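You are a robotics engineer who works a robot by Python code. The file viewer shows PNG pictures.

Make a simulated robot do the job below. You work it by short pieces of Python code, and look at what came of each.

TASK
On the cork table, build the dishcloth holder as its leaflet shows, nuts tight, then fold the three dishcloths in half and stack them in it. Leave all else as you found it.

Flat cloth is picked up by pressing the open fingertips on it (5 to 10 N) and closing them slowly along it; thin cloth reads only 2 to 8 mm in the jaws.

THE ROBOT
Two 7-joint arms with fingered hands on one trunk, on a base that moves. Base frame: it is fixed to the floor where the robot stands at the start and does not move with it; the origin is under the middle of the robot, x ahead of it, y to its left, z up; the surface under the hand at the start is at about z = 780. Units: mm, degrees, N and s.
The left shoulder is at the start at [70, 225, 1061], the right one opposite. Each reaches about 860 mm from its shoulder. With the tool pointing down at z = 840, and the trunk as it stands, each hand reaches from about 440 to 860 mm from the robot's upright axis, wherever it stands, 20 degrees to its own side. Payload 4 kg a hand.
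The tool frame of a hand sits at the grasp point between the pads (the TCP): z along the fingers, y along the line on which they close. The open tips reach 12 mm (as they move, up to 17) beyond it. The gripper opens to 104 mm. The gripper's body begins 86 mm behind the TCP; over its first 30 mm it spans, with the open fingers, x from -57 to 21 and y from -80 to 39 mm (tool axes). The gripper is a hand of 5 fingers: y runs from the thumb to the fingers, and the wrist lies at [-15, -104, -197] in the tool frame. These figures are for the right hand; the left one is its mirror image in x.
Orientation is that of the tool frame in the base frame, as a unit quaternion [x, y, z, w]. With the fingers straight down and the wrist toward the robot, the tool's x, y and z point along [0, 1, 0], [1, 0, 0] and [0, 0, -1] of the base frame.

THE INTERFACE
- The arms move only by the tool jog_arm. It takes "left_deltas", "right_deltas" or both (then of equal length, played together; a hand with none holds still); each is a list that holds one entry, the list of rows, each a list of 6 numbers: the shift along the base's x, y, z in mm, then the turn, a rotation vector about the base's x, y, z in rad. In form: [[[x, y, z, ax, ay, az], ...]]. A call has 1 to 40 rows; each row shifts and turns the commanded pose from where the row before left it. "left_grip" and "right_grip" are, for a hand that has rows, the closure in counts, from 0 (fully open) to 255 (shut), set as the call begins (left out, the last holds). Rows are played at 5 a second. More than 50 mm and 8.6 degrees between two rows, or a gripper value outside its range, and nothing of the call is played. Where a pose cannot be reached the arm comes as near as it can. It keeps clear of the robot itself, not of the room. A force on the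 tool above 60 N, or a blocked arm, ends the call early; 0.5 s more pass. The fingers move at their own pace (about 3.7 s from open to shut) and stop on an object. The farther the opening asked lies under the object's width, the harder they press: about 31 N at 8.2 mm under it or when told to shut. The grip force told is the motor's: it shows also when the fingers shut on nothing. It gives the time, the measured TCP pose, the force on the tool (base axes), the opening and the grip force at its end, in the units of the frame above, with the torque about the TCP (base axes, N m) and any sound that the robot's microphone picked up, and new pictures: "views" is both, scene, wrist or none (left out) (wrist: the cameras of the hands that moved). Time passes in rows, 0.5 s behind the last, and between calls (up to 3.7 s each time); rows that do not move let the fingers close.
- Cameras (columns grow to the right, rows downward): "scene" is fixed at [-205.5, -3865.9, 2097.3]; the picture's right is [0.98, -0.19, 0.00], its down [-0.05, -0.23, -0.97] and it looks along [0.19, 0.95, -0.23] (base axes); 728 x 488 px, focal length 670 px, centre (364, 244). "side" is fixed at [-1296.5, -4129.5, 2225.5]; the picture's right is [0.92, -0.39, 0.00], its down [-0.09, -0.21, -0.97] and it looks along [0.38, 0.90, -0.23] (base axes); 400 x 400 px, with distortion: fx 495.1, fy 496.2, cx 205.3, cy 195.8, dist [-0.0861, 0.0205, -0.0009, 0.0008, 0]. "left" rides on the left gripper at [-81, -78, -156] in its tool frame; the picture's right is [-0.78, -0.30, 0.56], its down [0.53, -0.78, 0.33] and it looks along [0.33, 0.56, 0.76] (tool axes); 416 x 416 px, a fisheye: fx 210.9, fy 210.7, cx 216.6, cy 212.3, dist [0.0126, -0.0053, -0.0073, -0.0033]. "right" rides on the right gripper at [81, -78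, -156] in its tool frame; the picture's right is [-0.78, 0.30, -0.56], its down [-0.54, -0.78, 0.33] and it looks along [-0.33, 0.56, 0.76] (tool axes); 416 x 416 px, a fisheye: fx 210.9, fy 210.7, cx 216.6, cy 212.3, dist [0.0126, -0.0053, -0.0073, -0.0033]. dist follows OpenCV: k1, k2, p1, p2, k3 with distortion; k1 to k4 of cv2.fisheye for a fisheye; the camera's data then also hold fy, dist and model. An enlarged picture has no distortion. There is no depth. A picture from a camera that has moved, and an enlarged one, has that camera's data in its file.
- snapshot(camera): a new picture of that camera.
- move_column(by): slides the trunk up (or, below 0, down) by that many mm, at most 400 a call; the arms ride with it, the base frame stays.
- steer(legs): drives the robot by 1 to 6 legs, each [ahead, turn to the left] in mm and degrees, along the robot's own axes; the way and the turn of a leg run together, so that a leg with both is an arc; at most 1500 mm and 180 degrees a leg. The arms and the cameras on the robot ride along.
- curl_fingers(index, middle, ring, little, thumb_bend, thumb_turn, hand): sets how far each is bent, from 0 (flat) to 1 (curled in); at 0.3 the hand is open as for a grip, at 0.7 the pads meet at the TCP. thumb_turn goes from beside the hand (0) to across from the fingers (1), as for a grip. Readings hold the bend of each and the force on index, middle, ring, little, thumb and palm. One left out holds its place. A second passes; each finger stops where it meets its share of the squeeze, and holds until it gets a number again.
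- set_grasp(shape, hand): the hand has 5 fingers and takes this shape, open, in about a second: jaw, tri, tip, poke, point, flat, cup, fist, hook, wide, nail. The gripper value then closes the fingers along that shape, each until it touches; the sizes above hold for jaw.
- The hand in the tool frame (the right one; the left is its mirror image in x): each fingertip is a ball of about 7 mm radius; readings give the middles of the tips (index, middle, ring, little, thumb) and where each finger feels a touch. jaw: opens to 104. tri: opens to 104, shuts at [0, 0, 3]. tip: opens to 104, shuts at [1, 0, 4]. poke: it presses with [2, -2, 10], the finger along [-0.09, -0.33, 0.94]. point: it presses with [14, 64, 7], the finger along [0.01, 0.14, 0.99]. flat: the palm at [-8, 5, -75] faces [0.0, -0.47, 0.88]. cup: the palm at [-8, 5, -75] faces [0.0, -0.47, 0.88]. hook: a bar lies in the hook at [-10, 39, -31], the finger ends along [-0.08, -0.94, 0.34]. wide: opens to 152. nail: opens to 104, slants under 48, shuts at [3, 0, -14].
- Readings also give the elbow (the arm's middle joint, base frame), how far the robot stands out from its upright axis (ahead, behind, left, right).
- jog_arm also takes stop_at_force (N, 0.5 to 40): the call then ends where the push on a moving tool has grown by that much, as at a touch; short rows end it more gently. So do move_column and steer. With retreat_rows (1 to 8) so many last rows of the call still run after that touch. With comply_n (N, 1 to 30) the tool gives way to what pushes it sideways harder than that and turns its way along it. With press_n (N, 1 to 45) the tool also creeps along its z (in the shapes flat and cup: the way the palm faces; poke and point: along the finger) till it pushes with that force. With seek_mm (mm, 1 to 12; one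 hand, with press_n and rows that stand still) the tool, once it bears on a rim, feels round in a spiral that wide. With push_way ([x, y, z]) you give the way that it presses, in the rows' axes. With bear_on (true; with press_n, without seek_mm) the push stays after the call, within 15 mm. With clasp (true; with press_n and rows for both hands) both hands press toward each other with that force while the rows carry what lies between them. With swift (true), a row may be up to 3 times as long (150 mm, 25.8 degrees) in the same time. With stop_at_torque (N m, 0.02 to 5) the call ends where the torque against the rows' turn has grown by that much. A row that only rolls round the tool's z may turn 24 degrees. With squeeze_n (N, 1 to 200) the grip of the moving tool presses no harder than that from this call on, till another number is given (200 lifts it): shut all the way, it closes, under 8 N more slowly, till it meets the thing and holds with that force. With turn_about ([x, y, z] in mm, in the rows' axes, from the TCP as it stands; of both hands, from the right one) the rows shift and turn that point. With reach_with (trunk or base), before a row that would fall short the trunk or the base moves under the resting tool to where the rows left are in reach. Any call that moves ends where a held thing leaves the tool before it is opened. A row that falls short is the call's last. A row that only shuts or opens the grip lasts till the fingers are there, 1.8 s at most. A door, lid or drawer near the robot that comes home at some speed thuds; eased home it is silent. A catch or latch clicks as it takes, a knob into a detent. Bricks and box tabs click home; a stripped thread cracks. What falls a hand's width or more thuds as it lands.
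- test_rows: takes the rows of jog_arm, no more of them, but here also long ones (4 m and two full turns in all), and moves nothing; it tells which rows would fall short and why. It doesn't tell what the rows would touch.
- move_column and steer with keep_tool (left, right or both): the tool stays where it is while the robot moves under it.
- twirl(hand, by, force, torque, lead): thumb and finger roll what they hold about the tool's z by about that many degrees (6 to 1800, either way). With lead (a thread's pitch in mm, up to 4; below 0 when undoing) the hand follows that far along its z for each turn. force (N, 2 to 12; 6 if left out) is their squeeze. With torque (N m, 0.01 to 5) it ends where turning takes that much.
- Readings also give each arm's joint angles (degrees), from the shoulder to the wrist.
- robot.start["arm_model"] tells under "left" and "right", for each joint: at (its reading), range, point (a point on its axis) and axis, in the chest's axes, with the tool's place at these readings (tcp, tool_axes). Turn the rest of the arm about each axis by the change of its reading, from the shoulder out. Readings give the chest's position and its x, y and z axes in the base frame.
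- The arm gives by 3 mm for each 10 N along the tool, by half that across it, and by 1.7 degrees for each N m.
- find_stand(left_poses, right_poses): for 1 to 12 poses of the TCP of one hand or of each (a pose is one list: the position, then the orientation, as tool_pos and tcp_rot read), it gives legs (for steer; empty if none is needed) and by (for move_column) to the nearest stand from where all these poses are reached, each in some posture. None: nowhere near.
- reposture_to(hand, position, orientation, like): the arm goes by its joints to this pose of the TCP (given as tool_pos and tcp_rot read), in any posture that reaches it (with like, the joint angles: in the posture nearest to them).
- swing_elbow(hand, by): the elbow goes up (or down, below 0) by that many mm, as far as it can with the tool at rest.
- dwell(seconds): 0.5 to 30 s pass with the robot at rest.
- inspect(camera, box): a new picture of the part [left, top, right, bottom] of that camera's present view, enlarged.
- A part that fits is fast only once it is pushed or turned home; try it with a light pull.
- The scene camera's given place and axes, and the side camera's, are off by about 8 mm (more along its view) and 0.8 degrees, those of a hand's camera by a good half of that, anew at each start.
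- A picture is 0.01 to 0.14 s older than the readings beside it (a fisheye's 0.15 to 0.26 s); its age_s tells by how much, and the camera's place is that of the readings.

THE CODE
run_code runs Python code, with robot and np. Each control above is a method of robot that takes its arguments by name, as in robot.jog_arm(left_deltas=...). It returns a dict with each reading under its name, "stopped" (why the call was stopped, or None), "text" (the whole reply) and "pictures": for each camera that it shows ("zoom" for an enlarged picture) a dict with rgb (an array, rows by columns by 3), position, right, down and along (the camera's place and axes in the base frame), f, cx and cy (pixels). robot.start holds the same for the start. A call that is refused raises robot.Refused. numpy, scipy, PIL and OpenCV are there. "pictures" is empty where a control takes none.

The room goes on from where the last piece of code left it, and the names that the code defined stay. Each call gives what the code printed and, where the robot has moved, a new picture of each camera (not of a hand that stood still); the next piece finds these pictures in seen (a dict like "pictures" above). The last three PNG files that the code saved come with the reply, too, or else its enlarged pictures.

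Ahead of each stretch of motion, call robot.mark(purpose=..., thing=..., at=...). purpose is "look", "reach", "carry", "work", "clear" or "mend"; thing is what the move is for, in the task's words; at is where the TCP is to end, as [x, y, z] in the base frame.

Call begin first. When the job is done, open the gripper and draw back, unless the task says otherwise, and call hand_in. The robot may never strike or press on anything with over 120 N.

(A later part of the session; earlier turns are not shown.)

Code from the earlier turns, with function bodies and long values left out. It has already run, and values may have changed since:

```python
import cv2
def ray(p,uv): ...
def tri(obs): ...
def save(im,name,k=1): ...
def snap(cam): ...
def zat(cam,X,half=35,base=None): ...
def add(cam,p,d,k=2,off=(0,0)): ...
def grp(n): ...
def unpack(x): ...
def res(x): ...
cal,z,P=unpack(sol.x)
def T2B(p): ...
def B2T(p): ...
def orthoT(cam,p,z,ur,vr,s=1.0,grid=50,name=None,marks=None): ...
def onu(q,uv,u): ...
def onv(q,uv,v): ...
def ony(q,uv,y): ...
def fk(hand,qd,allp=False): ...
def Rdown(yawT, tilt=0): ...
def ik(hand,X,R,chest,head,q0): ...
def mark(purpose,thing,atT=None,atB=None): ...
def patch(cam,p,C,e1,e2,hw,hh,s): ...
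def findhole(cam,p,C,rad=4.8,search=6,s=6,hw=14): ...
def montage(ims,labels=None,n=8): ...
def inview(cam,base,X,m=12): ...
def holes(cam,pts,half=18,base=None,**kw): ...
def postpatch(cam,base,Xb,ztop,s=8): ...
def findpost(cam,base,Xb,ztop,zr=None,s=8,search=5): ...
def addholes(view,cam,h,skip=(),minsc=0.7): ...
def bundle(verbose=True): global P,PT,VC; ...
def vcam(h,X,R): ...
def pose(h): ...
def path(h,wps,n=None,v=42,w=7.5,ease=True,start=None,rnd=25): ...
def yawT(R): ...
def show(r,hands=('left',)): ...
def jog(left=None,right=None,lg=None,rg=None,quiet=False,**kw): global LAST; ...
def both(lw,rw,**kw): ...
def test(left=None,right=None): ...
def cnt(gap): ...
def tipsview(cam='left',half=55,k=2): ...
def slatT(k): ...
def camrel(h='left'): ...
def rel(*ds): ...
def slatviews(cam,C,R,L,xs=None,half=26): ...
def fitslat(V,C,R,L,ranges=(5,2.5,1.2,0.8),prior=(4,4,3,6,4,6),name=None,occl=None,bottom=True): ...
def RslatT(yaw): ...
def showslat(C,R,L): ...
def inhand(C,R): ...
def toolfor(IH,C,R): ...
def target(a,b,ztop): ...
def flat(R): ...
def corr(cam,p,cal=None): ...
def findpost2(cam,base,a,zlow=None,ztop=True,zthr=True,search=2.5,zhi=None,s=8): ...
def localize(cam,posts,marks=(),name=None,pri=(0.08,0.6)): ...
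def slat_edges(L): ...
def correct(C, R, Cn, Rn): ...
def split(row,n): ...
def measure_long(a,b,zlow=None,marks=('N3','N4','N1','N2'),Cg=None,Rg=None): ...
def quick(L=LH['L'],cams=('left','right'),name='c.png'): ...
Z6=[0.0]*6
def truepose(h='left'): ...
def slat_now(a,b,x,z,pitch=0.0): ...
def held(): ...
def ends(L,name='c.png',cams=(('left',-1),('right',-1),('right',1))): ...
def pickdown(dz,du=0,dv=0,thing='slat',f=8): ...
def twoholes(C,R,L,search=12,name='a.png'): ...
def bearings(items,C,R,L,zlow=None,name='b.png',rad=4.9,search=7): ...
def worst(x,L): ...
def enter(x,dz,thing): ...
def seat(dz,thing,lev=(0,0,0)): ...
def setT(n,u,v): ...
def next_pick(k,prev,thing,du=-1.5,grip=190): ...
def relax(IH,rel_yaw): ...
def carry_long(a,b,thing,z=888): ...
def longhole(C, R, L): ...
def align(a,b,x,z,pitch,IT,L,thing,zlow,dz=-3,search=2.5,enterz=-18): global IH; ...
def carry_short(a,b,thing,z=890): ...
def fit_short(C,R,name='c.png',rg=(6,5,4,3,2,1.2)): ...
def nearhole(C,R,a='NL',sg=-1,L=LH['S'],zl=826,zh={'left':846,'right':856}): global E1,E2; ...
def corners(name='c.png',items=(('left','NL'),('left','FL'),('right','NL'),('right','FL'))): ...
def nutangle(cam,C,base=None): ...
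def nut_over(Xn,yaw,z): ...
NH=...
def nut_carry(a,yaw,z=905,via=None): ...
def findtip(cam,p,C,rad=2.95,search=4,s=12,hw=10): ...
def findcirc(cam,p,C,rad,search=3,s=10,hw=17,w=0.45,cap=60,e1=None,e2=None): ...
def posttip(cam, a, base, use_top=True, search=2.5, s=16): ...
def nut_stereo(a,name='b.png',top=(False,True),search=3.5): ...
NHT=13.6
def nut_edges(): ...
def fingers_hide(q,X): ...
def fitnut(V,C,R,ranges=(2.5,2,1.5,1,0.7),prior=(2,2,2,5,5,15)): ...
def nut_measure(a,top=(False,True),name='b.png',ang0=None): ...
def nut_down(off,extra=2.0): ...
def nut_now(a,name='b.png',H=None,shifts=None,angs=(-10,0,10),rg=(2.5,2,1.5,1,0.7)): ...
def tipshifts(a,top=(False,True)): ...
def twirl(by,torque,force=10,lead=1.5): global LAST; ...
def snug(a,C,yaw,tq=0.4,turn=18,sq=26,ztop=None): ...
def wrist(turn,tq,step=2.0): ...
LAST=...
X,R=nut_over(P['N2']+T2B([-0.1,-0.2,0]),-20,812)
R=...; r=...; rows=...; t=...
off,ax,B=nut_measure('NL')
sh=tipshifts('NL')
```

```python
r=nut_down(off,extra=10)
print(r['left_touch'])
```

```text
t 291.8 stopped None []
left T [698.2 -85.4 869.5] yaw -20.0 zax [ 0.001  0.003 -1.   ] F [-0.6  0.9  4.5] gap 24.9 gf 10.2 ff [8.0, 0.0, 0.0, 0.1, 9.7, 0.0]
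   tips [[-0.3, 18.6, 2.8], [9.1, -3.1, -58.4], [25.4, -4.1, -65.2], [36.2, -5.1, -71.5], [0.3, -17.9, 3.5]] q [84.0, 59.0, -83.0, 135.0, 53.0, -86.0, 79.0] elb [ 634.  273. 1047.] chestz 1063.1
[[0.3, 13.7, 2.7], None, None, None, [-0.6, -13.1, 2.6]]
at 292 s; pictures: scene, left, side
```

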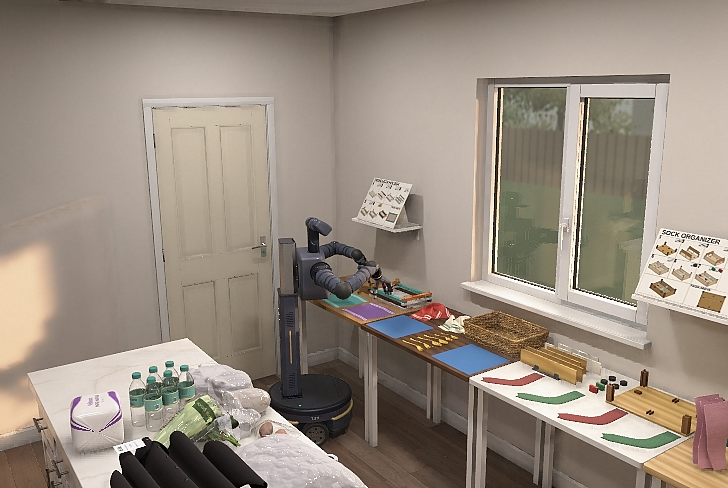

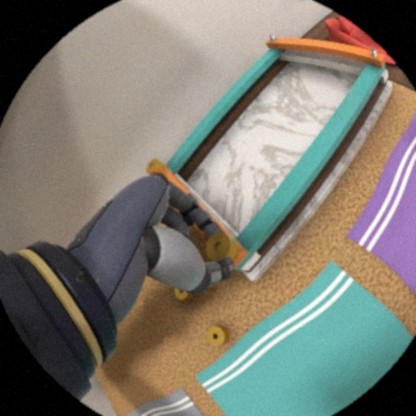

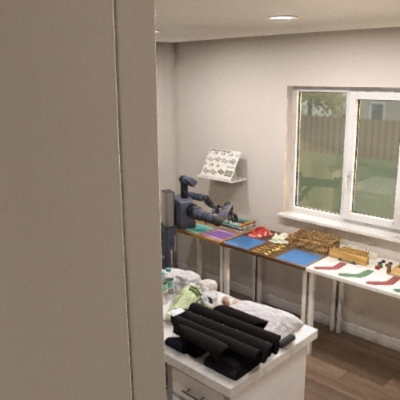

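```python
C,Rn=nut_now('NL',shifts=sh)
import linecache
ks=[k for k in linecache.cache if 'twirl(' in ''.join(linecache.cache[k][2]) ] if True else []
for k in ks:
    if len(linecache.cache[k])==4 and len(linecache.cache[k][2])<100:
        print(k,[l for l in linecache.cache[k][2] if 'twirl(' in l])
```

```text
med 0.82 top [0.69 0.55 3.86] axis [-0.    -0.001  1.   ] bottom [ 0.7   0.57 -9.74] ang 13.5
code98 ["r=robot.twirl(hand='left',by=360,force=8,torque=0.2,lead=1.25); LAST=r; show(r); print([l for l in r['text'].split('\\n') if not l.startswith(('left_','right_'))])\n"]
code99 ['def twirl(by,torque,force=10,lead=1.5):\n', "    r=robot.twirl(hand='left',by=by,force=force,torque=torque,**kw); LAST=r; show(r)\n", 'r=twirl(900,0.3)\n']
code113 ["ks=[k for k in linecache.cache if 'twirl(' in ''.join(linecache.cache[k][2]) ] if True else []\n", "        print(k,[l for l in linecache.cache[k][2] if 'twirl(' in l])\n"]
at 292 s; pictures: b.png
```

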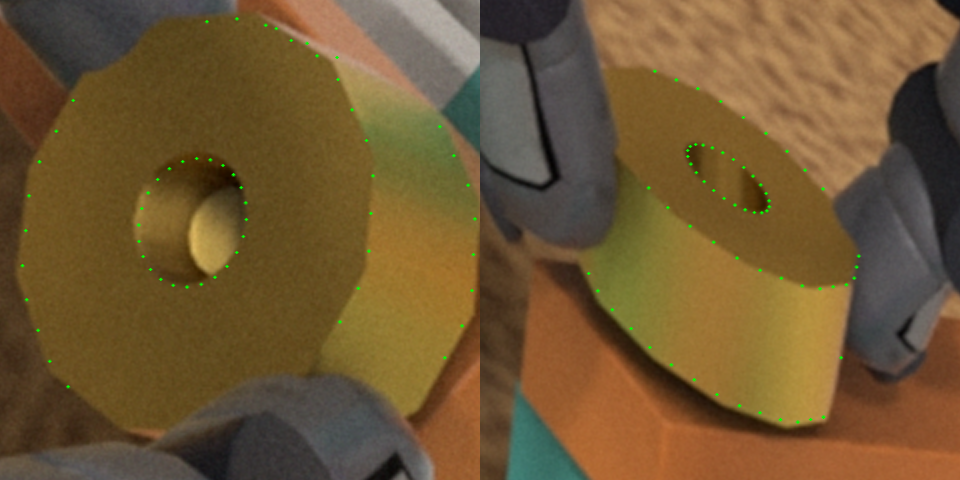

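```python
mark('work','nut',atB=pose('left')[0]-[0,0,3.6])
r=twirl(870,0.15)
```

```text
t 343.4 stopped None []
left T [698.7 -84.9 865.4] yaw -19.92 zax [-0.001  0.002 -1.   ] F [-0.4  0.2  0.5] gap 34.2 gf 0.1 ff [0.4, 0.0, 0.0, 0.0, 0.0, 0.1]
   tips [[-1.3, 21.7, 3.5], [7.3, -2.0, -50.9], [24.4, -4.8, -60.1], [37.4, -7.0, -65.5], [-0.4, -22.6, 1.3]] q [84.0, 59.0, -83.0, 135.0, 53.0, -86.0, 79.0] elb [ 633.  273. 1046.] chestz 1063.1
['fingers rolled: 870.0', 'strokes: 26'] [0.01, 0.08, -0.08]
at 343 s; pictures: scene, left, side
```

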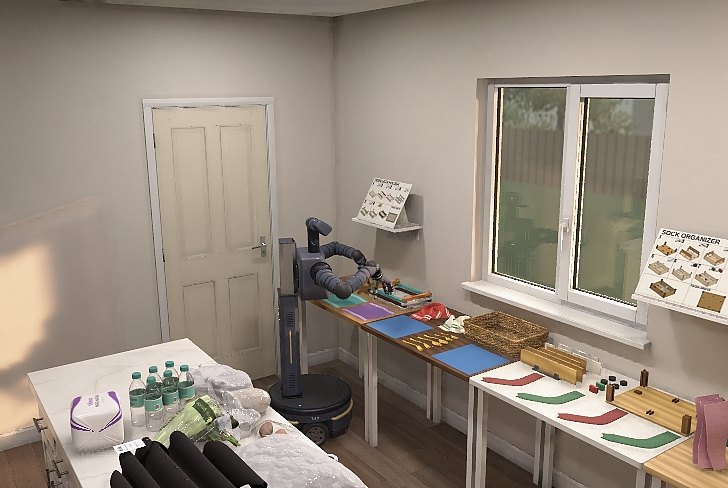

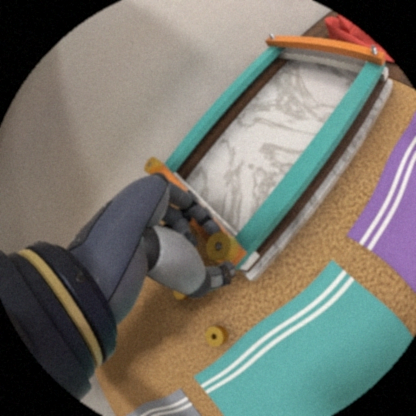

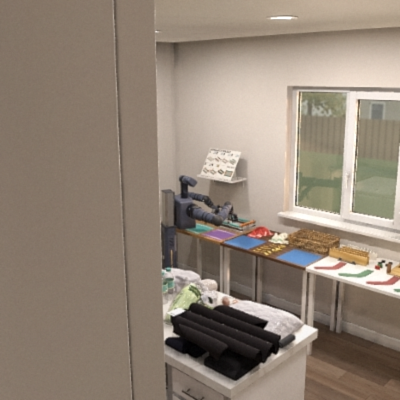

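```python
C,Rn=nut_now('NL',shifts=sh,H=P['tNL']+[0,0,1.2])
zr=zat('right',P['tNL']-[0,0,8],14); zl=zat('left',P['tNL']-[0,0,6],36)
save(np.hstack([cv2.resize(zr['rgb'],(600,600)),cv2.resize(zl['rgb'],(600,600))]),'c.png')
```

```text
med 0.58 top [0.62 0.49 0.25] axis [-0.006 -0.001  1.   ] bottom [  0.71   0.51 -13.35] ang 17.8
at 343 s; pictures: b.png, c.png
```

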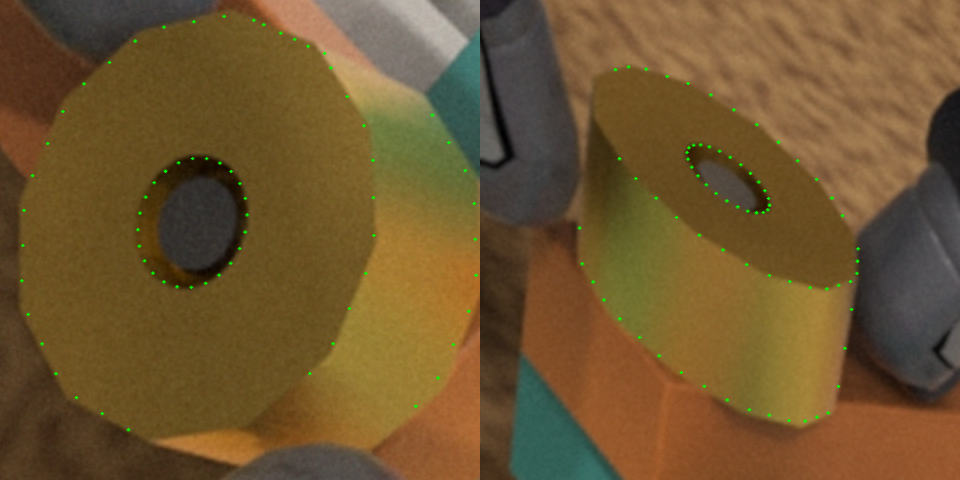

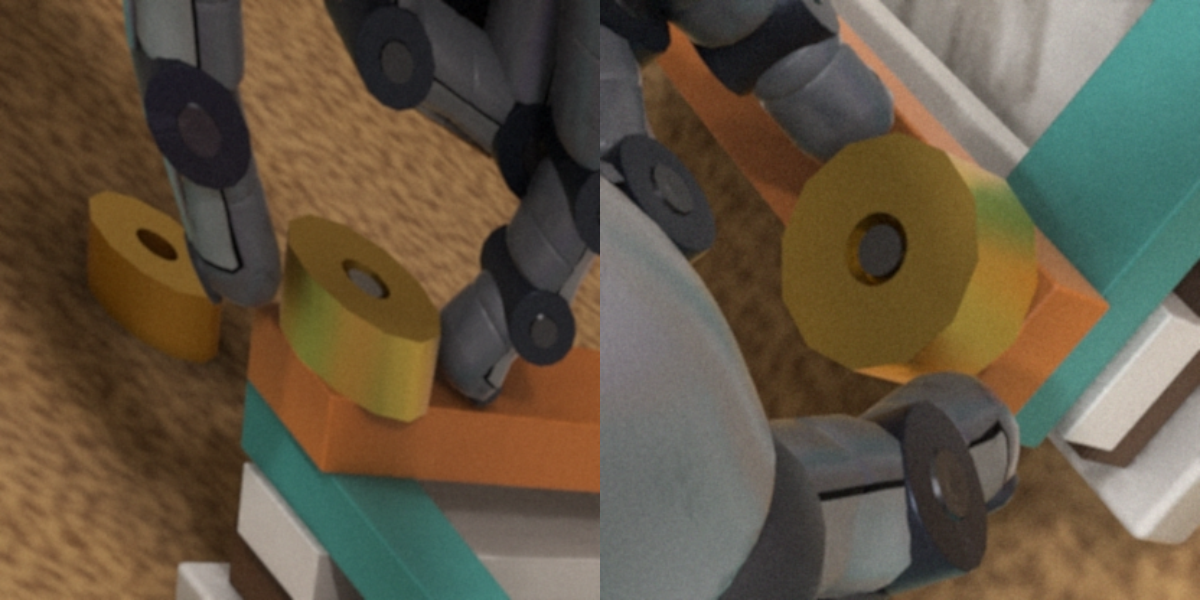

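```python
def snug(post,C,yaw,turn=60,away=(0,0,9),tq=0.4):
    global LAST
    X0,R0=pose('left'); R=Rdown(yaw); Xg=np.array(C,float)-R@[0,-0.8,0]; Xg[2]=866
    mark('reach','nut',atB=Xg)
    r=jog(path('left',[(X0+T2B(away),None)],v=12),quiet=True,squeeze_n=200)
    LAST=robot.set_grasp(shape='tri',hand='left')
    X1,_=pose('left')
    rows=[Z6]*3+path('left',[(np.r_[Xg[:2],X1[2]],R)],n=4)+rel((0,0,(Xg[2]-X1[2])*0.4),(0,0,(Xg[2]-X1[2])*0.4),(0,0,(Xg[2]-X1[2])*0.2))
    r=jog(rows,lg=cnt(37))
    if r['stopped']: return r
    print('err',B2T(pose('left')[0]-Xg).round(2))
    r=jog([Z6],lg=255,squeeze_n=24); print(r['left_touch'],r['left_ft_torque'])
    if r['stopped'] or r['left_finger forces'][4]<12: return r
    mark('work','nut',atB=Xg)
    return wrist(turn,tq)
Xc=pose('left')[0]+pose('left')[1]@NH
print(B2T(Xc),B2T(C),B2T(P['tNL']))
r=snug('NL',P['tNL']+T2B([0.2,0.2,0]),-12)
```

```text
[697.5685816  -85.68110156 864.75055138] [698.59061234 -85.27960709 864.4511881 ] [697.96724262 -85.77339929 864.20268796]
t 348.5 stopped None []
left T [699.7 -85.9 866.2] yaw -12.13 zax [-0.003  0.001 -1.   ] F [-0.5  0.6  0.5] gap 36.7 gf 0.0 ff [0.0, 0.1, 0.1, 0.1, 0.0, 0.1]
   tips [[-8.8, 24.6, 3.8], [8.5, 25.2, 3.9], [24.4, -7.2, -54.5], [36.8, -7.6, -61.2], [0.0, -26.8, 2.9]] q [85.0, 56.0, -84.0, 135.0, 52.0, -92.0, 88.0] elb [ 642.  259. 1048.] chestz 1063.5
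err [ 0.8 -0.2  0.2]
t 350.2 stopped None []
left T [699.6 -86.  866.1] yaw -12.13 zax [-0.002 -0.001 -1.   ] F [ 1.2 -0.6  0.3] gap 16.8 gf 17.2 ff [8.8, 6.3, 0.0, 0.0, 13.1, 0.0]
   tips [[-9.1, 13.5, 4.1], [10.6, 12.7, 3.6], [25.2, -7.2, -60.2], [36.5, -7.8, -65.2], [1.5, -19.5, 3.5]] q [85.0, 56.0, -84.0, 135.0, 52.0, -92.0, 88.0] elb [ 642.  259. 1048.] chestz 1063.5
[[-8.1, 9.9, 5.5], [7.7, 8.8, 3.6], None, None, [-0.6, -15.0, 3.2]] [-0.18, -0.1, -0.14]
t 359.3 stopped stopped in row 25 (left hand): the torque grew by the amount asked; the commanded pose is now the measured one []
left T [701.8 -85.7 865.7] yaw -58.59 zax [ 0.    -0.002 -1.   ] F [ 2.  -1.3  0.2] gap 16.2 gf 24.0 ff [15.6, 7.1, 0.0, 0.1, 19.9, 0.0]
   tips [[-10.0, 15.3, 4.1], [9.9, 11.5, 2.6], [25.2, -3.1, -65.4], [36.8, -6.7, -71.9], [-0.1, -18.4, 2.8]] q [83.0, 69.0, -82.0, 129.0, 72.0, -59.0, 28.0] elb [ 600.  317. 1049.] chestz 1063.5
torque [0.05, -0.01, 0.2] [[-9.6, 10.8, 3.5], [6.5, 7.9, 5.2], None, None, [-1.2, -13.9, 2.5]] ["left joints allow a turn about the tool's z of: [200.0, -130.0]", 'stopped in row 25 (left hand): the torque grew by the amount asked; the commanded pose is now the measured one']
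at 359 s; pictures: scene, left, side
```

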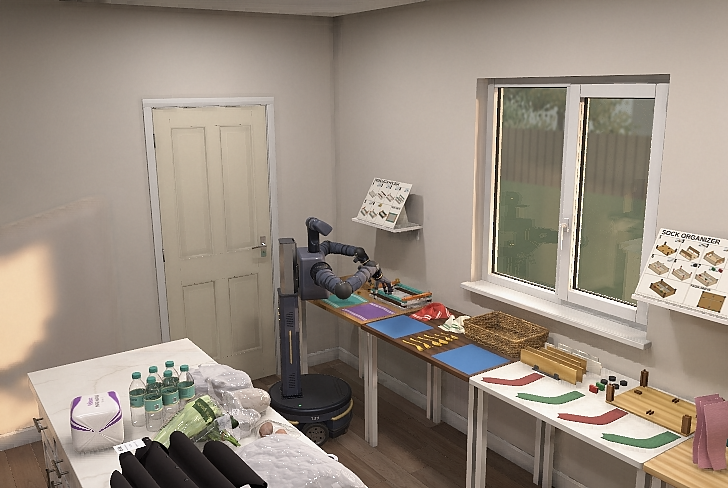

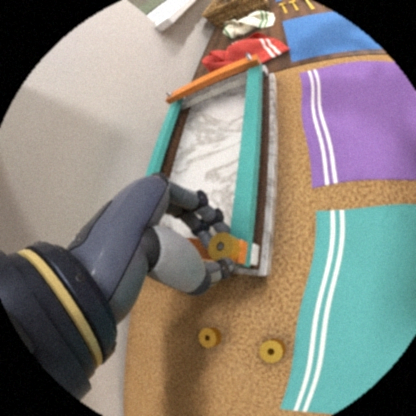

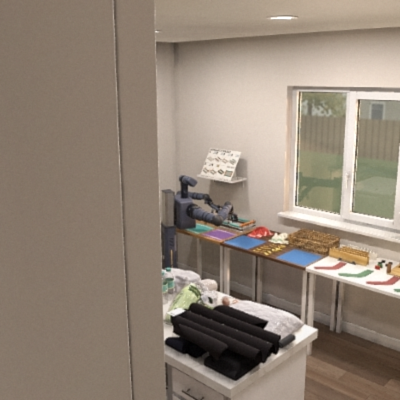

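```python
C,Rn=nut_now('NL',shifts=sh,H=P['tNL']+[0,0,0.3])
a,ap,im=nutangle('left',P['N1']); print('N1',a,ap); a3,ap,im3=nutangle('left',P['N3']); print('N3',a3,ap); save(np.hstack([im,im3]),'a.png')
X0,R0=pose('left')
for nm,yaw in (('N3',-28),('N1',32)):
    X,R=nut_over(P[nm],yaw,793)
    rows=path('left',[(X0+[0,0,25],None),(np.r_[X[:2],885]+T2B([15,0,0]),R),(X,R)])
    test(rows)
```

```text
med 1.22 top [ 0.13 -0.58  0.56] axis [ 0.    -0.006  1.   ] bottom [  0.13  -0.5  -13.04] ang 14.3
N1 2.0 13.599999999999998
N3 26.0 13.599999999999998
every row is in reach
left fingertips at the last pose, as now bent (base frame): [[690.0, 305.0, 789.0], [688.0, 324.0, 790.0], [674.0, 341.0, 859.0], [673.0, 353.0, 865.0], [658.0, 318.0, 791.0]]
every row is in reach
left fingertips at the last pose, as now bent (base frame): [[614.0, 283.0, 789.0], [596.0, 292.0, 790.0], [574.0, 288.0, 859.0], [563.0, 293.0, 864.0], [586.0, 262.0, 791.0]]
at 359 s; pictures: scene, side, b.png, a.png
```

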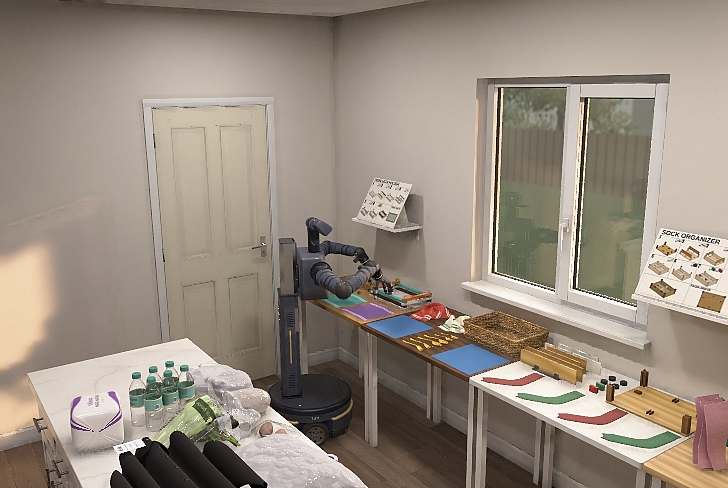

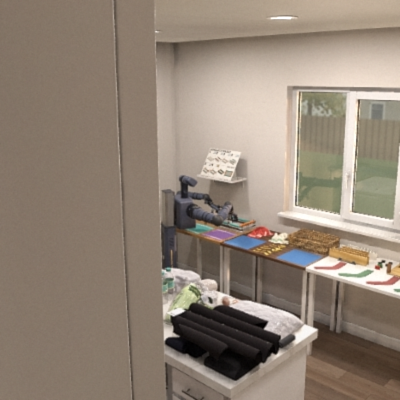

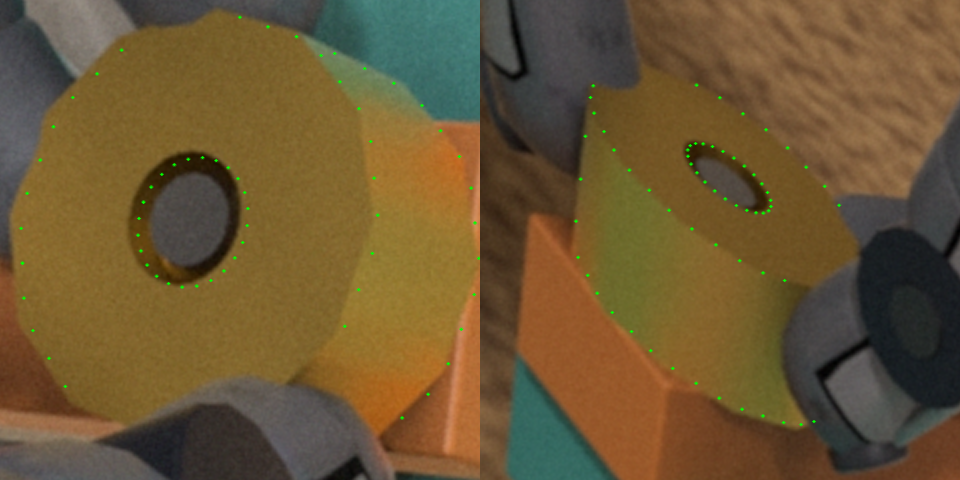

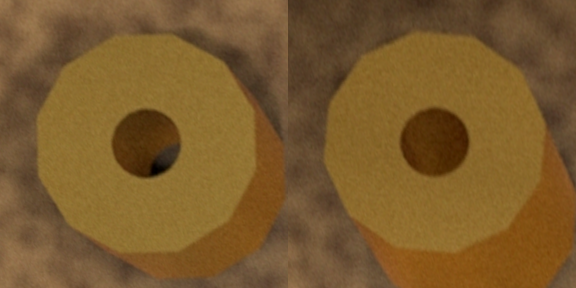

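```python
X0,R0=pose('left')
mark('clear','nut',atB=X0+[0,0,22])
r=jog([Z6,Z6,Z6]+rel((0,0,4),(0,0,8),(1,1,10)),lg=cnt(37),squeeze_n=200)
X,R=nut_over(P['N1']+T2B([0.1,-0.3,0]),32,812)
Xw=T2B([678,16,865])
rows=path('left',[(T2B([705,-35,892]),Rdown(-15)),(Xw,R)],v=30)
st=(Xw,R)
rows2=path('left',[(np.r_[X[:2],835],R),(X,R)],n=9,v=30,start=st)
t=test(rows+rows2)
if r['stopped'] is None and t['text'].startswith('every row'):
    mark('reach','nut',atB=X-[0,0,19.2])
    r=jog(rows)
    LAST=robot.set_grasp(shape='tip',hand='left')
    rows2=path('left',[(np.r_[X[:2],835],R),(X,R)],n=9,v=30)
    r=jog(rows2,lg=cnt(38))
    print('err',B2T(pose('left')[0]-X).round(2))
```

```text
t 361.7 stopped None []
left T [701.7 -84.7 888.8] yaw -59.0 zax [ 0.    -0.002 -1.   ] F [ 0.8 -0.4  0.6] gap 35.3 gf 0.1 ff [0.0, 0.0, 0.0, 0.1, 0.0, 0.1]
   tips [[-9.2, 26.2, 3.8], [8.9, 25.0, 4.3], [25.2, -6.9, -55.7], [37.2, -8.5, -61.7], [-0.3, -27.4, 4.6]] q [85.0, 69.0, -80.0, 128.0, 76.0, -62.0, 27.0] elb [ 600.  317. 1055.] chestz 1063.5
every row is in reach
left fingertips at the last pose, as now bent (base frame): [[620.0, 293.0, 807.0], [605.0, 303.0, 807.0], [573.0, 286.0, 866.0], [563.0, 292.0, 873.0], [582.0, 255.0, 807.0]]
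t 365.2 stopped None []
left T [677.7  16.3 864.5] yaw 31.98 zax [ 0.001  0.002 -1.   ] F [-0.4  0.4  0.1] gap 35.3 gf 0.0 ff [0.1, 0.0, 0.0, 0.0, 0.0, 0.0]
   tips [[-9.2, 26.2, 3.8], [8.9, 25.0, 4.3], [25.2, -6.9, -55.7], [37.2, -8.5, -61.7], [-1.1, -27.6, 3.8]] q [92.0, 61.0, -92.0, 140.0, 62.0, -114.0, 129.0] elb [ 629.  281. 1069.] chestz 1064.5
t 368.4 stopped None []
left T [658.6  21.4 812.7] yaw 31.98 zax [-0.     0.003 -1.   ] F [-0.4  1.1  0.6] gap 38.1 gf 0.1 ff [0.0, 0.1, 0.0, 0.0, 0.0, 0.1]
   tips [[-0.1, 26.1, 4.4], [9.2, -4.2, -47.8], [25.2, -6.9, -55.7], [36.8, -8.8, -61.7], [-0.1, -27.0, 3.3]] q [92.0, 60.0, -106.0, 143.0, 54.0, -108.0, 137.0] elb [ 632.  276. 1065.] chestz 1065.4
err [0.14 0.05 0.7 ]
at 368 s; pictures: scene, left, side
```

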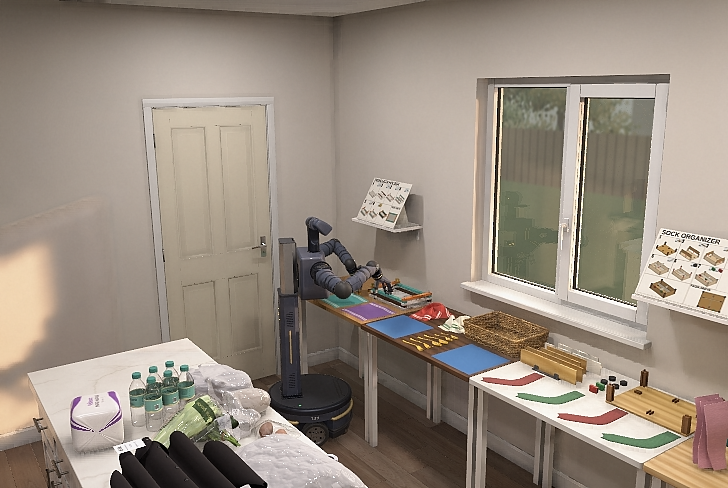

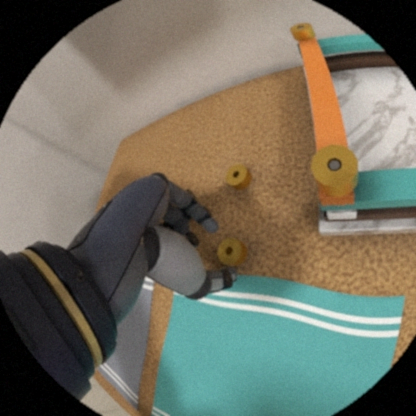

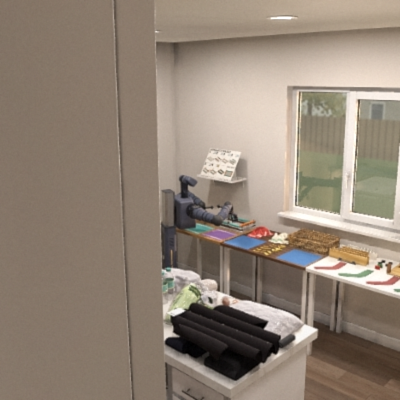

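```python
a,ap,im=nutangle('left',P['N1']); save(im,'a.png')
e=B2T(X-pose('left')[0])
r=pickdown(-19.3+e[2],thing='nut')
if r['stopped'] is None:
    r=jog([Z6],lg=255,squeeze_n=10); print(r.get('left_touch'))
if 20<r['left_finger_gap']<30:
    X0,R0=pose('left'); R=Rdown(-55); Xt=P['tNR'].copy(); Xt[2]=898; Xt=Xt-R@NH
    rows=path('left',[(X0+T2B([4,0,25]),None),(T2B([690,10,885]),Rdown(25)),(T2B([715,-90,915]),Rdown(-5)),(Xt+T2B([3,50,8]),R),(Xt,R)],v=38,rnd=20)
    t=test(rows)
    if t['text'].startswith('every row'):
        mark('carry','nut',atB=Xt); r=jog(rows)
```

```text
t 369.9 stopped None []
left T [658.4  21.4 792.5] yaw 31.98 zax [-0.     0.003 -1.   ] F [ 0.1 -0.2  2.1] gap 38.1 gf 0.0 ff [0.0, 0.0, 0.1, 0.0, 0.1, 0.1]
   tips [[-0.1, 26.1, 4.4], [9.2, -4.2, -47.8], [25.2, -6.9, -55.7], [36.8, -8.8, -61.7], [-0.1, -27.0, 3.3]] q [88.0, 59.0, -108.0, 142.0, 50.0, -107.0, 138.0] elb [ 633.  275. 1054.] chestz 1065.4
None
t 371.6 stopped None []
left T [658.3  21.5 792.9] yaw 31.98 zax [-0.002  0.001 -1.   ] F [0.1 0.1 2. ] gap 21.3 gf 4.5 ff [5.1, 0.0, 0.0, 0.0, 5.2, 0.0]
   tips [[-0.6, 18.6, 4.0], [8.4, -4.0, -53.7], [24.5, -6.4, -59.5], [35.8, -6.9, -66.0], [0.3, -18.6, 2.7]] q [88.0, 60.0, -108.0, 142.0, 50.0, -107.0, 138.0] elb [ 633.  275. 1055.] chestz 1065.4
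[[-2.3, 13.7, 3.8], None, None, None, [-2.6, -14.2, 3.0]]
every row is in reach
left fingertips at the last pose, as now bent (base frame): [[820.0, -113.0, 894.0], [806.0, -94.0, 951.0], [812.0, -78.0, 958.0], [818.0, -69.0, 964.0], [788.0, -93.0, 895.0]]
t 375.7 stopped None []
left T [ 700.2 -409.7  897.6] yaw -55.0 zax [-0.     0.002 -1.   ] F [-0.4  0.7 -0.5] gap 20.4 gf 4.5 ff [5.5, 0.0, 0.1, 0.0, 5.4, 0.1]
   tips [[-0.6, 18.6, 4.0], [8.3, -2.4, -58.9], [25.3, -4.7, -65.3], [37.3, -6.5, -70.2], [0.3, -18.6, 2.7]] q [96.0, 9.0, -93.0, 83.0, 70.0, -62.0, 49.0] elb [ 670.   -5. 1100.] chestz 1063.7
at 376 s; pictures: scene, left, side, a.png
```

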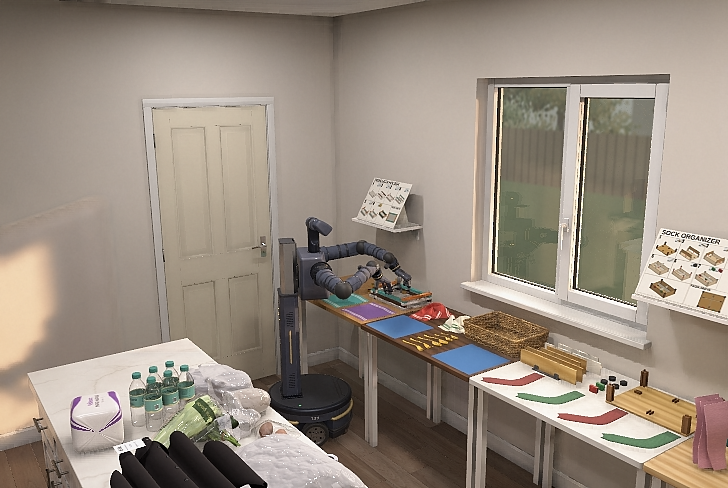

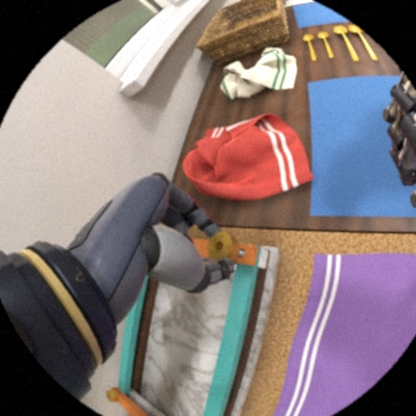

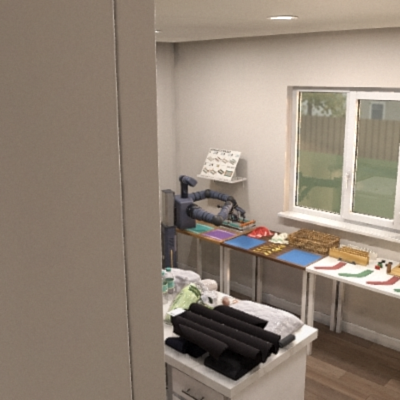

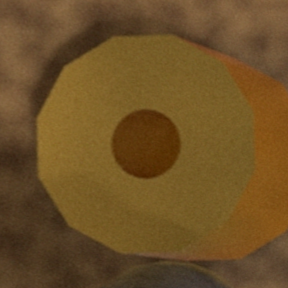

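```python
off,ax,B=nut_measure('NR'); sh=tipshifts('NR')
X,Rt=pose('left'); print('nut top in tool',(Rt.T@(B+ax*NHT-X)).round(2))
```

```text
left tip shift [1.5, 1.1]
right tip shift [0.4, 0.9]
med 0.41 top [-0.04 -0.38 31.52] axis [ 0.01  -0.029  1.   ] bottom [-1.800e-01  1.000e-02  1.792e+01]
nut top in tool [-1.65 -1.14  1.88]
at 376 s; pictures: b.png
```

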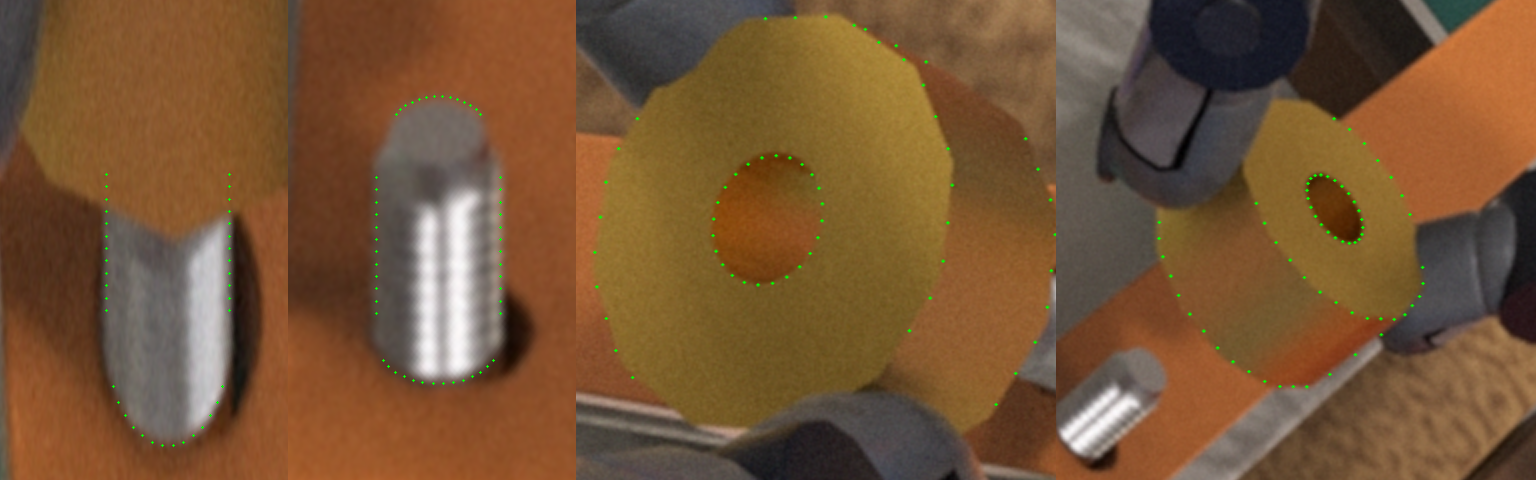

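```python
r=nut_down(off,extra=9.7)
print(r['left_touch'])
```

```text
t 378.0 stopped None []
left T [ 699.9 -409.5  870.5] yaw -54.85 zax [ 0.    -0.002 -1.   ] F [1.5 2.2 0.5] gap 21.0 gf 5.1 ff [4.9, 0.0, 0.0, 0.0, 5.3, 0.0]
   tips [[-0.6, 18.6, 4.0], [8.3, -2.5, -57.1], [24.8, -5.0, -64.1], [37.0, -6.4, -69.1], [0.3, -18.6, 2.7]] q [94.0, 9.0, -94.0, 84.0, 66.0, -61.0, 50.0] elb [ 671.   -6. 1084.] chestz 1063.6
[[-2.5, 13.9, 3.8], None, None, None, [-1.6, -13.5, 2.7]]
at 378 s; pictures: scene, left, side
```

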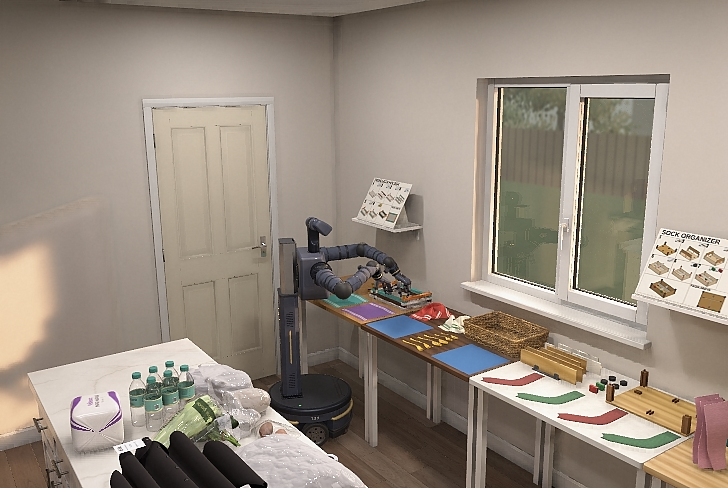

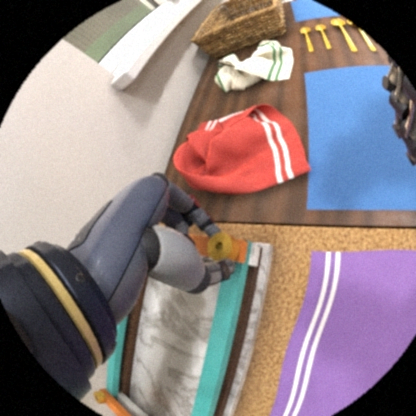

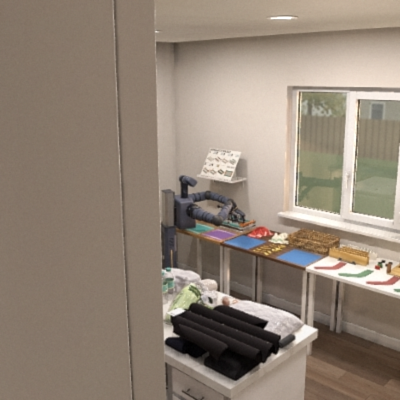

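```python
C,Rn=nut_now('NR',shifts=sh)
X,Rt=pose('left'); print('nut top in tool',(Rt.T@(C+sh['left']-X)).round(2))
```

```text
med 0.29 top [ 0.21 -0.14  3.48] axis [-0.001 -0.004  1.   ] bottom [  0.22  -0.09 -10.12] ang 5.5
nut top in tool [-2.2   0.11  1.72]
at 378 s; pictures: b.png
```

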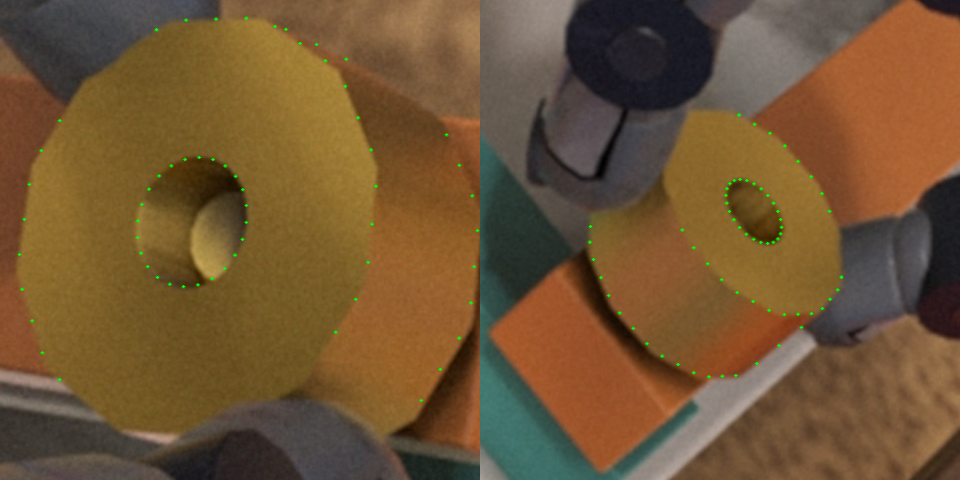

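```python
X,Rt=pose('left'); mark('work','nut',atB=X-[0,0,4.8])
d=Rt@[-1.0,0,1.2]
r=jog([[float(a) for a in np.r_[d,0,0,0]]])
r=twirl(880,0.15)
```

```text
t 378.5 stopped None []
left T [ 699.9 -409.9  870.1] yaw -54.85 zax [ 0.    -0.002 -1.   ] F [1.3 3.3 2.6] gap 21.3 gf 5.7 ff [4.9, 0.1, 0.0, 0.0, 5.6, 0.0]
   tips [[-0.6, 18.6, 4.0], [8.3, -2.5, -57.1], [24.8, -5.0, -64.1], [37.0, -6.4, -69.1], [0.4, -18.5, 2.3]] q [94.0, 9.0, -94.0, 83.0, 66.0, -61.0, 50.0] elb [ 671.   -6. 1084.] chestz 1063.7
t 431.9 stopped None []
left T [ 699.1 -410.4  868.9] yaw -54.85 zax [ 0.  0. -1.] F [ 0.5  1.  -0.2] gap 29.7 gf 0.2 ff [0.0, 0.0, 0.1, 0.1, 0.0, 0.1]
   tips [[-1.0, 22.8, 3.8], [7.2, -2.8, -49.5], [25.3, -5.8, -56.2], [36.3, -7.0, -64.4], [2.3, -22.8, 2.9]] q [94.0, 9.0, -94.0, 84.0, 66.0, -61.0, 50.0] elb [ 671.   -7. 1083.] chestz 1063.6
['fingers rolled: 879.0', 'strokes: 27'] [-0.18, -0.05, -0.07]
at 432 s; pictures: scene, left, side
```

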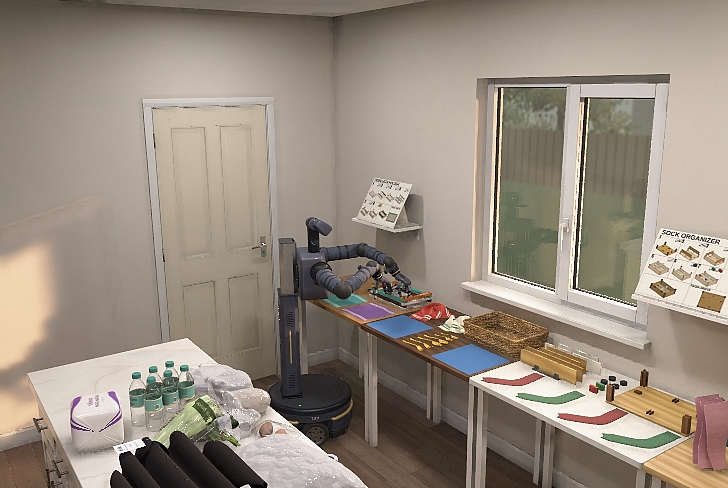

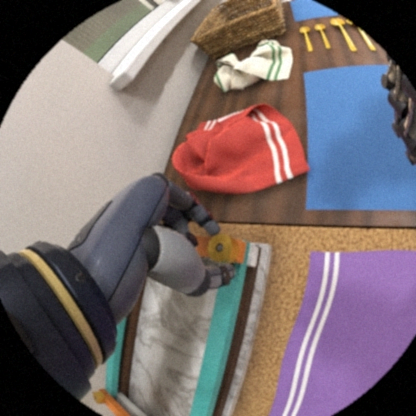

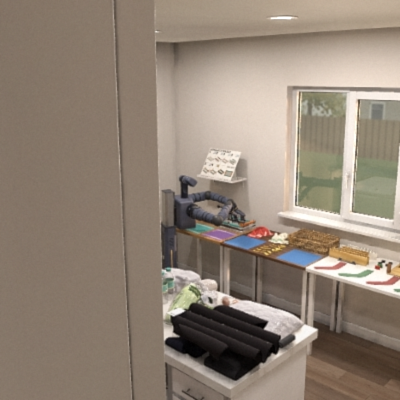

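```python
C,Rn=nut_now('NR',shifts=sh,H=P['tNR']+[0,0,0.2])
X,Rt=pose('left'); print('nut top in tool',(Rt.T@(C+sh['left']-X)).round(2))
```

```text
med 0.26 top [ 0.5  -0.09 -0.55] axis [-0.005  0.003  1.   ] bottom [  0.58  -0.13 -14.15] ang 26.3
nut top in tool [-0.78 -0.    4.15]
at 432 s; pictures: b.png
```

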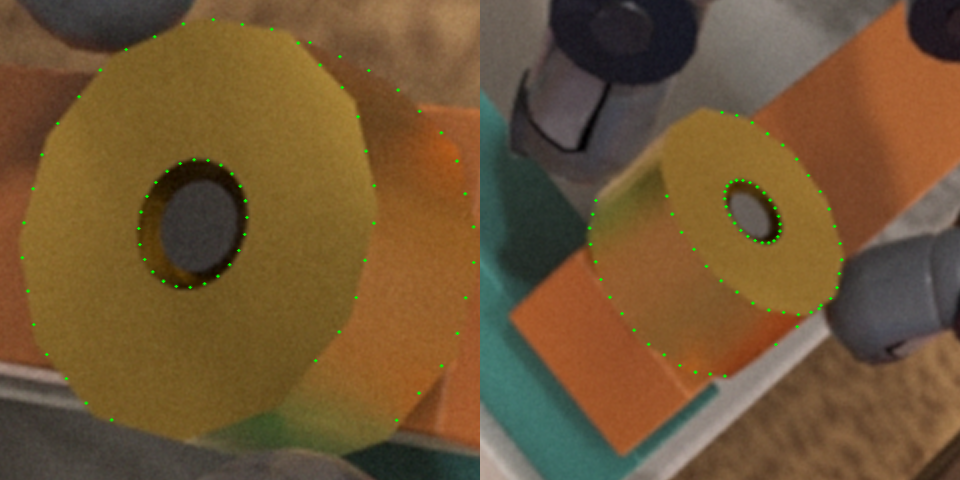

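```python
r=snug('NR',C+sh['left'],-64,turn=70,away=(0,0,7))
```

```text
t 437.1 stopped None []
left T [ 699.8 -411.2  866.2] yaw -63.97 zax [-0.     0.002 -1.   ] F [ 0.2  0.5 -0.5] gap 37.8 gf 0.1 ff [0.1, 0.0, 0.0, 0.0, 0.0, 0.0]
   tips [[-8.5, 26.5, 4.2], [7.9, 26.0, 4.5], [24.9, -6.3, -55.8], [37.1, -8.1, -62.3], [-0.2, -27.4, 3.0]] q [92.0, 10.0, -93.0, 82.0, 71.0, -57.0, 38.0] elb [ 6.730e+02 -1.000e+00  1.076e+03] chestz 1065.3
err [1.02 0.32 0.2 ]
t 438.8 stopped None []
left T [ 699.4 -411.4  866.1] yaw -63.97 zax [-0.     0.002 -1.   ] F [-0.1  0.2 -0.8] gap 20.2 gf 16.9 ff [6.7, 8.0, 0.0, 0.0, 13.8, 0.0]
   tips [[-8.1, 16.4, 3.8], [8.7, 15.0, 2.8], [25.3, -7.1, -59.9], [36.0, -8.0, -65.9], [0.0, -19.1, 2.6]] q [92.0, 10.0, -93.0, 82.0, 71.0, -57.0, 38.0] elb [ 6.730e+02 -1.000e+00  1.076e+03] chestz 1065.3
[[-4.6, 11.5, 3.9], [6.4, 11.0, 3.5], None, None, [1.1, -13.9, 2.9]] [-0.11, -0.01, 0.01]
t 447.6 stopped None []
left T [ 696.  -419.6  869. ] yaw -134.09 zax [-0.002 -0.013 -1.   ] F [ -1.2 -15.3   2.8] gap 0.0 gf 24.1 ff [20.4, 0.1, 0.0, 0.0, 0.0, 0.0]
   tips [[-2.1, 9.4, 3.8], [7.8, 8.4, 6.4], [24.7, -4.1, -64.5], [36.2, -5.4, -69.8], [8.9, 5.1, -2.8]] q [87.0, -4.0, -80.0, 41.0, 115.0, -79.0, -69.0] elb [ 642.  -72. 1047.] chestz 1063.4
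torque [-0.42, 0.02, 0.11] [[-0.3, 6.9, 4.3], None, None, None, None] ["left joints allow a turn about the tool's z of: [10.0, -160.0]"]
at 448 s; pictures: scene, left, side
```

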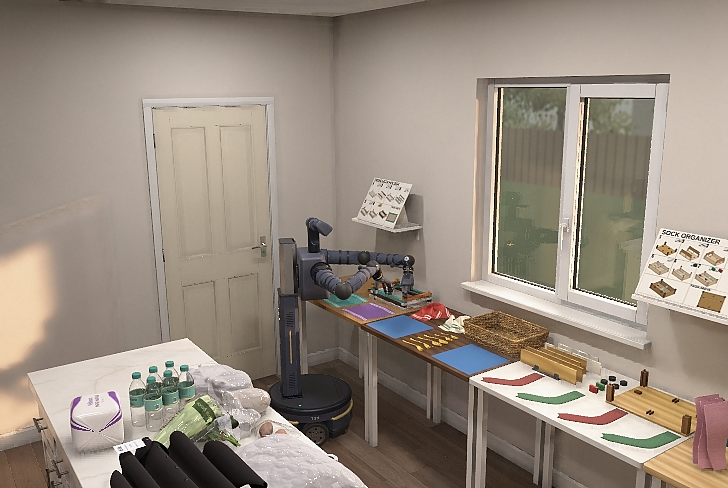

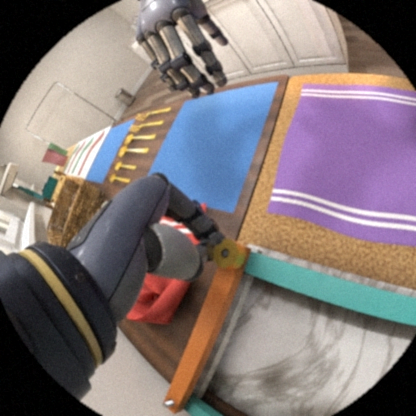

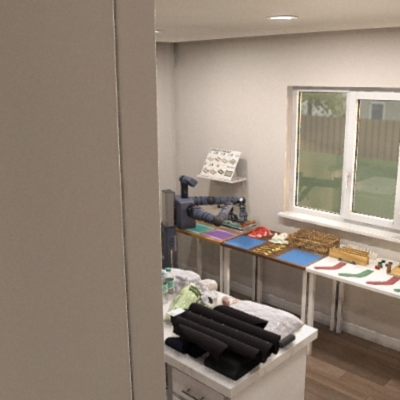

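```python
C,Rn=nut_now('NR',shifts=sh,H=P['tNR']+[0,0,-0.4])
X0,R0=pose('left')
for yaw in (-10,-15,-20,-25,-30):
    Xt=P['tFR'].copy(); Xt[2]=866
    rows=path('left',[(T2B([746,26,880]),Rdown(-4)),(Xt+[0,0,35],Rdown(yaw)),(Xt,None)])
    print(yaw); t=robot.test_rows(left_deltas=[rows]); print(t['text'][:420])
```

```text
med 0.24 top [-0.18 -0.09  0.29] axis [ 0.    -0.008  1.   ] bottom [ -0.18   0.02 -13.31] ang 8.3
-10
every row is in reach
left fingertips at the last pose, as now bent (base frame): [[992.0, -19.0, 859.0], [989.0, -9.0, 857.0], [974.0, 6.0, 928.0], [971.0, 17.0, 933.0], [986.0, -9.0, 866.0]]
-15
every row is in reach
left fingertips at the last pose, as now bent (base frame): [[992.0, -20.0, 859.0], [990.0, -10.0, 857.0], [977.0, 6.0, 928.0], [974.0, 18.0, 933.0], [987.0, -9.0, 866.0]]
-20
every row is in reach
left fingertips at the last pose, as now bent (base frame): [[992.0, -20.0, 859.0], [991.0, -10.0, 857.0], [979.0, 7.0, 928.0], [977.0, 19.0, 933.0], [988.0, -9.0, 866.0]]
-25
every row is in reach
left fingertips at the last pose, as now bent (base frame): [[992.0, -21.0, 859.0], [992.0, -11.0, 857.0], [981.0, 7.0, 928.0], [980.0, 19.0, 933.0], [989.0, -10.0, 866.0]]
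-30
every row is in reach
left fingertips at the last pose, as now bent (base frame): [[992.0, -22.0, 859.0], [992.0, -12.0, 857.0], [983.0, 7.0, 928.0], [984.0, 19.0, 933.0], [989.0, -10.0, 866.0]]
at 448 s; pictures: scene, side, b.png
```

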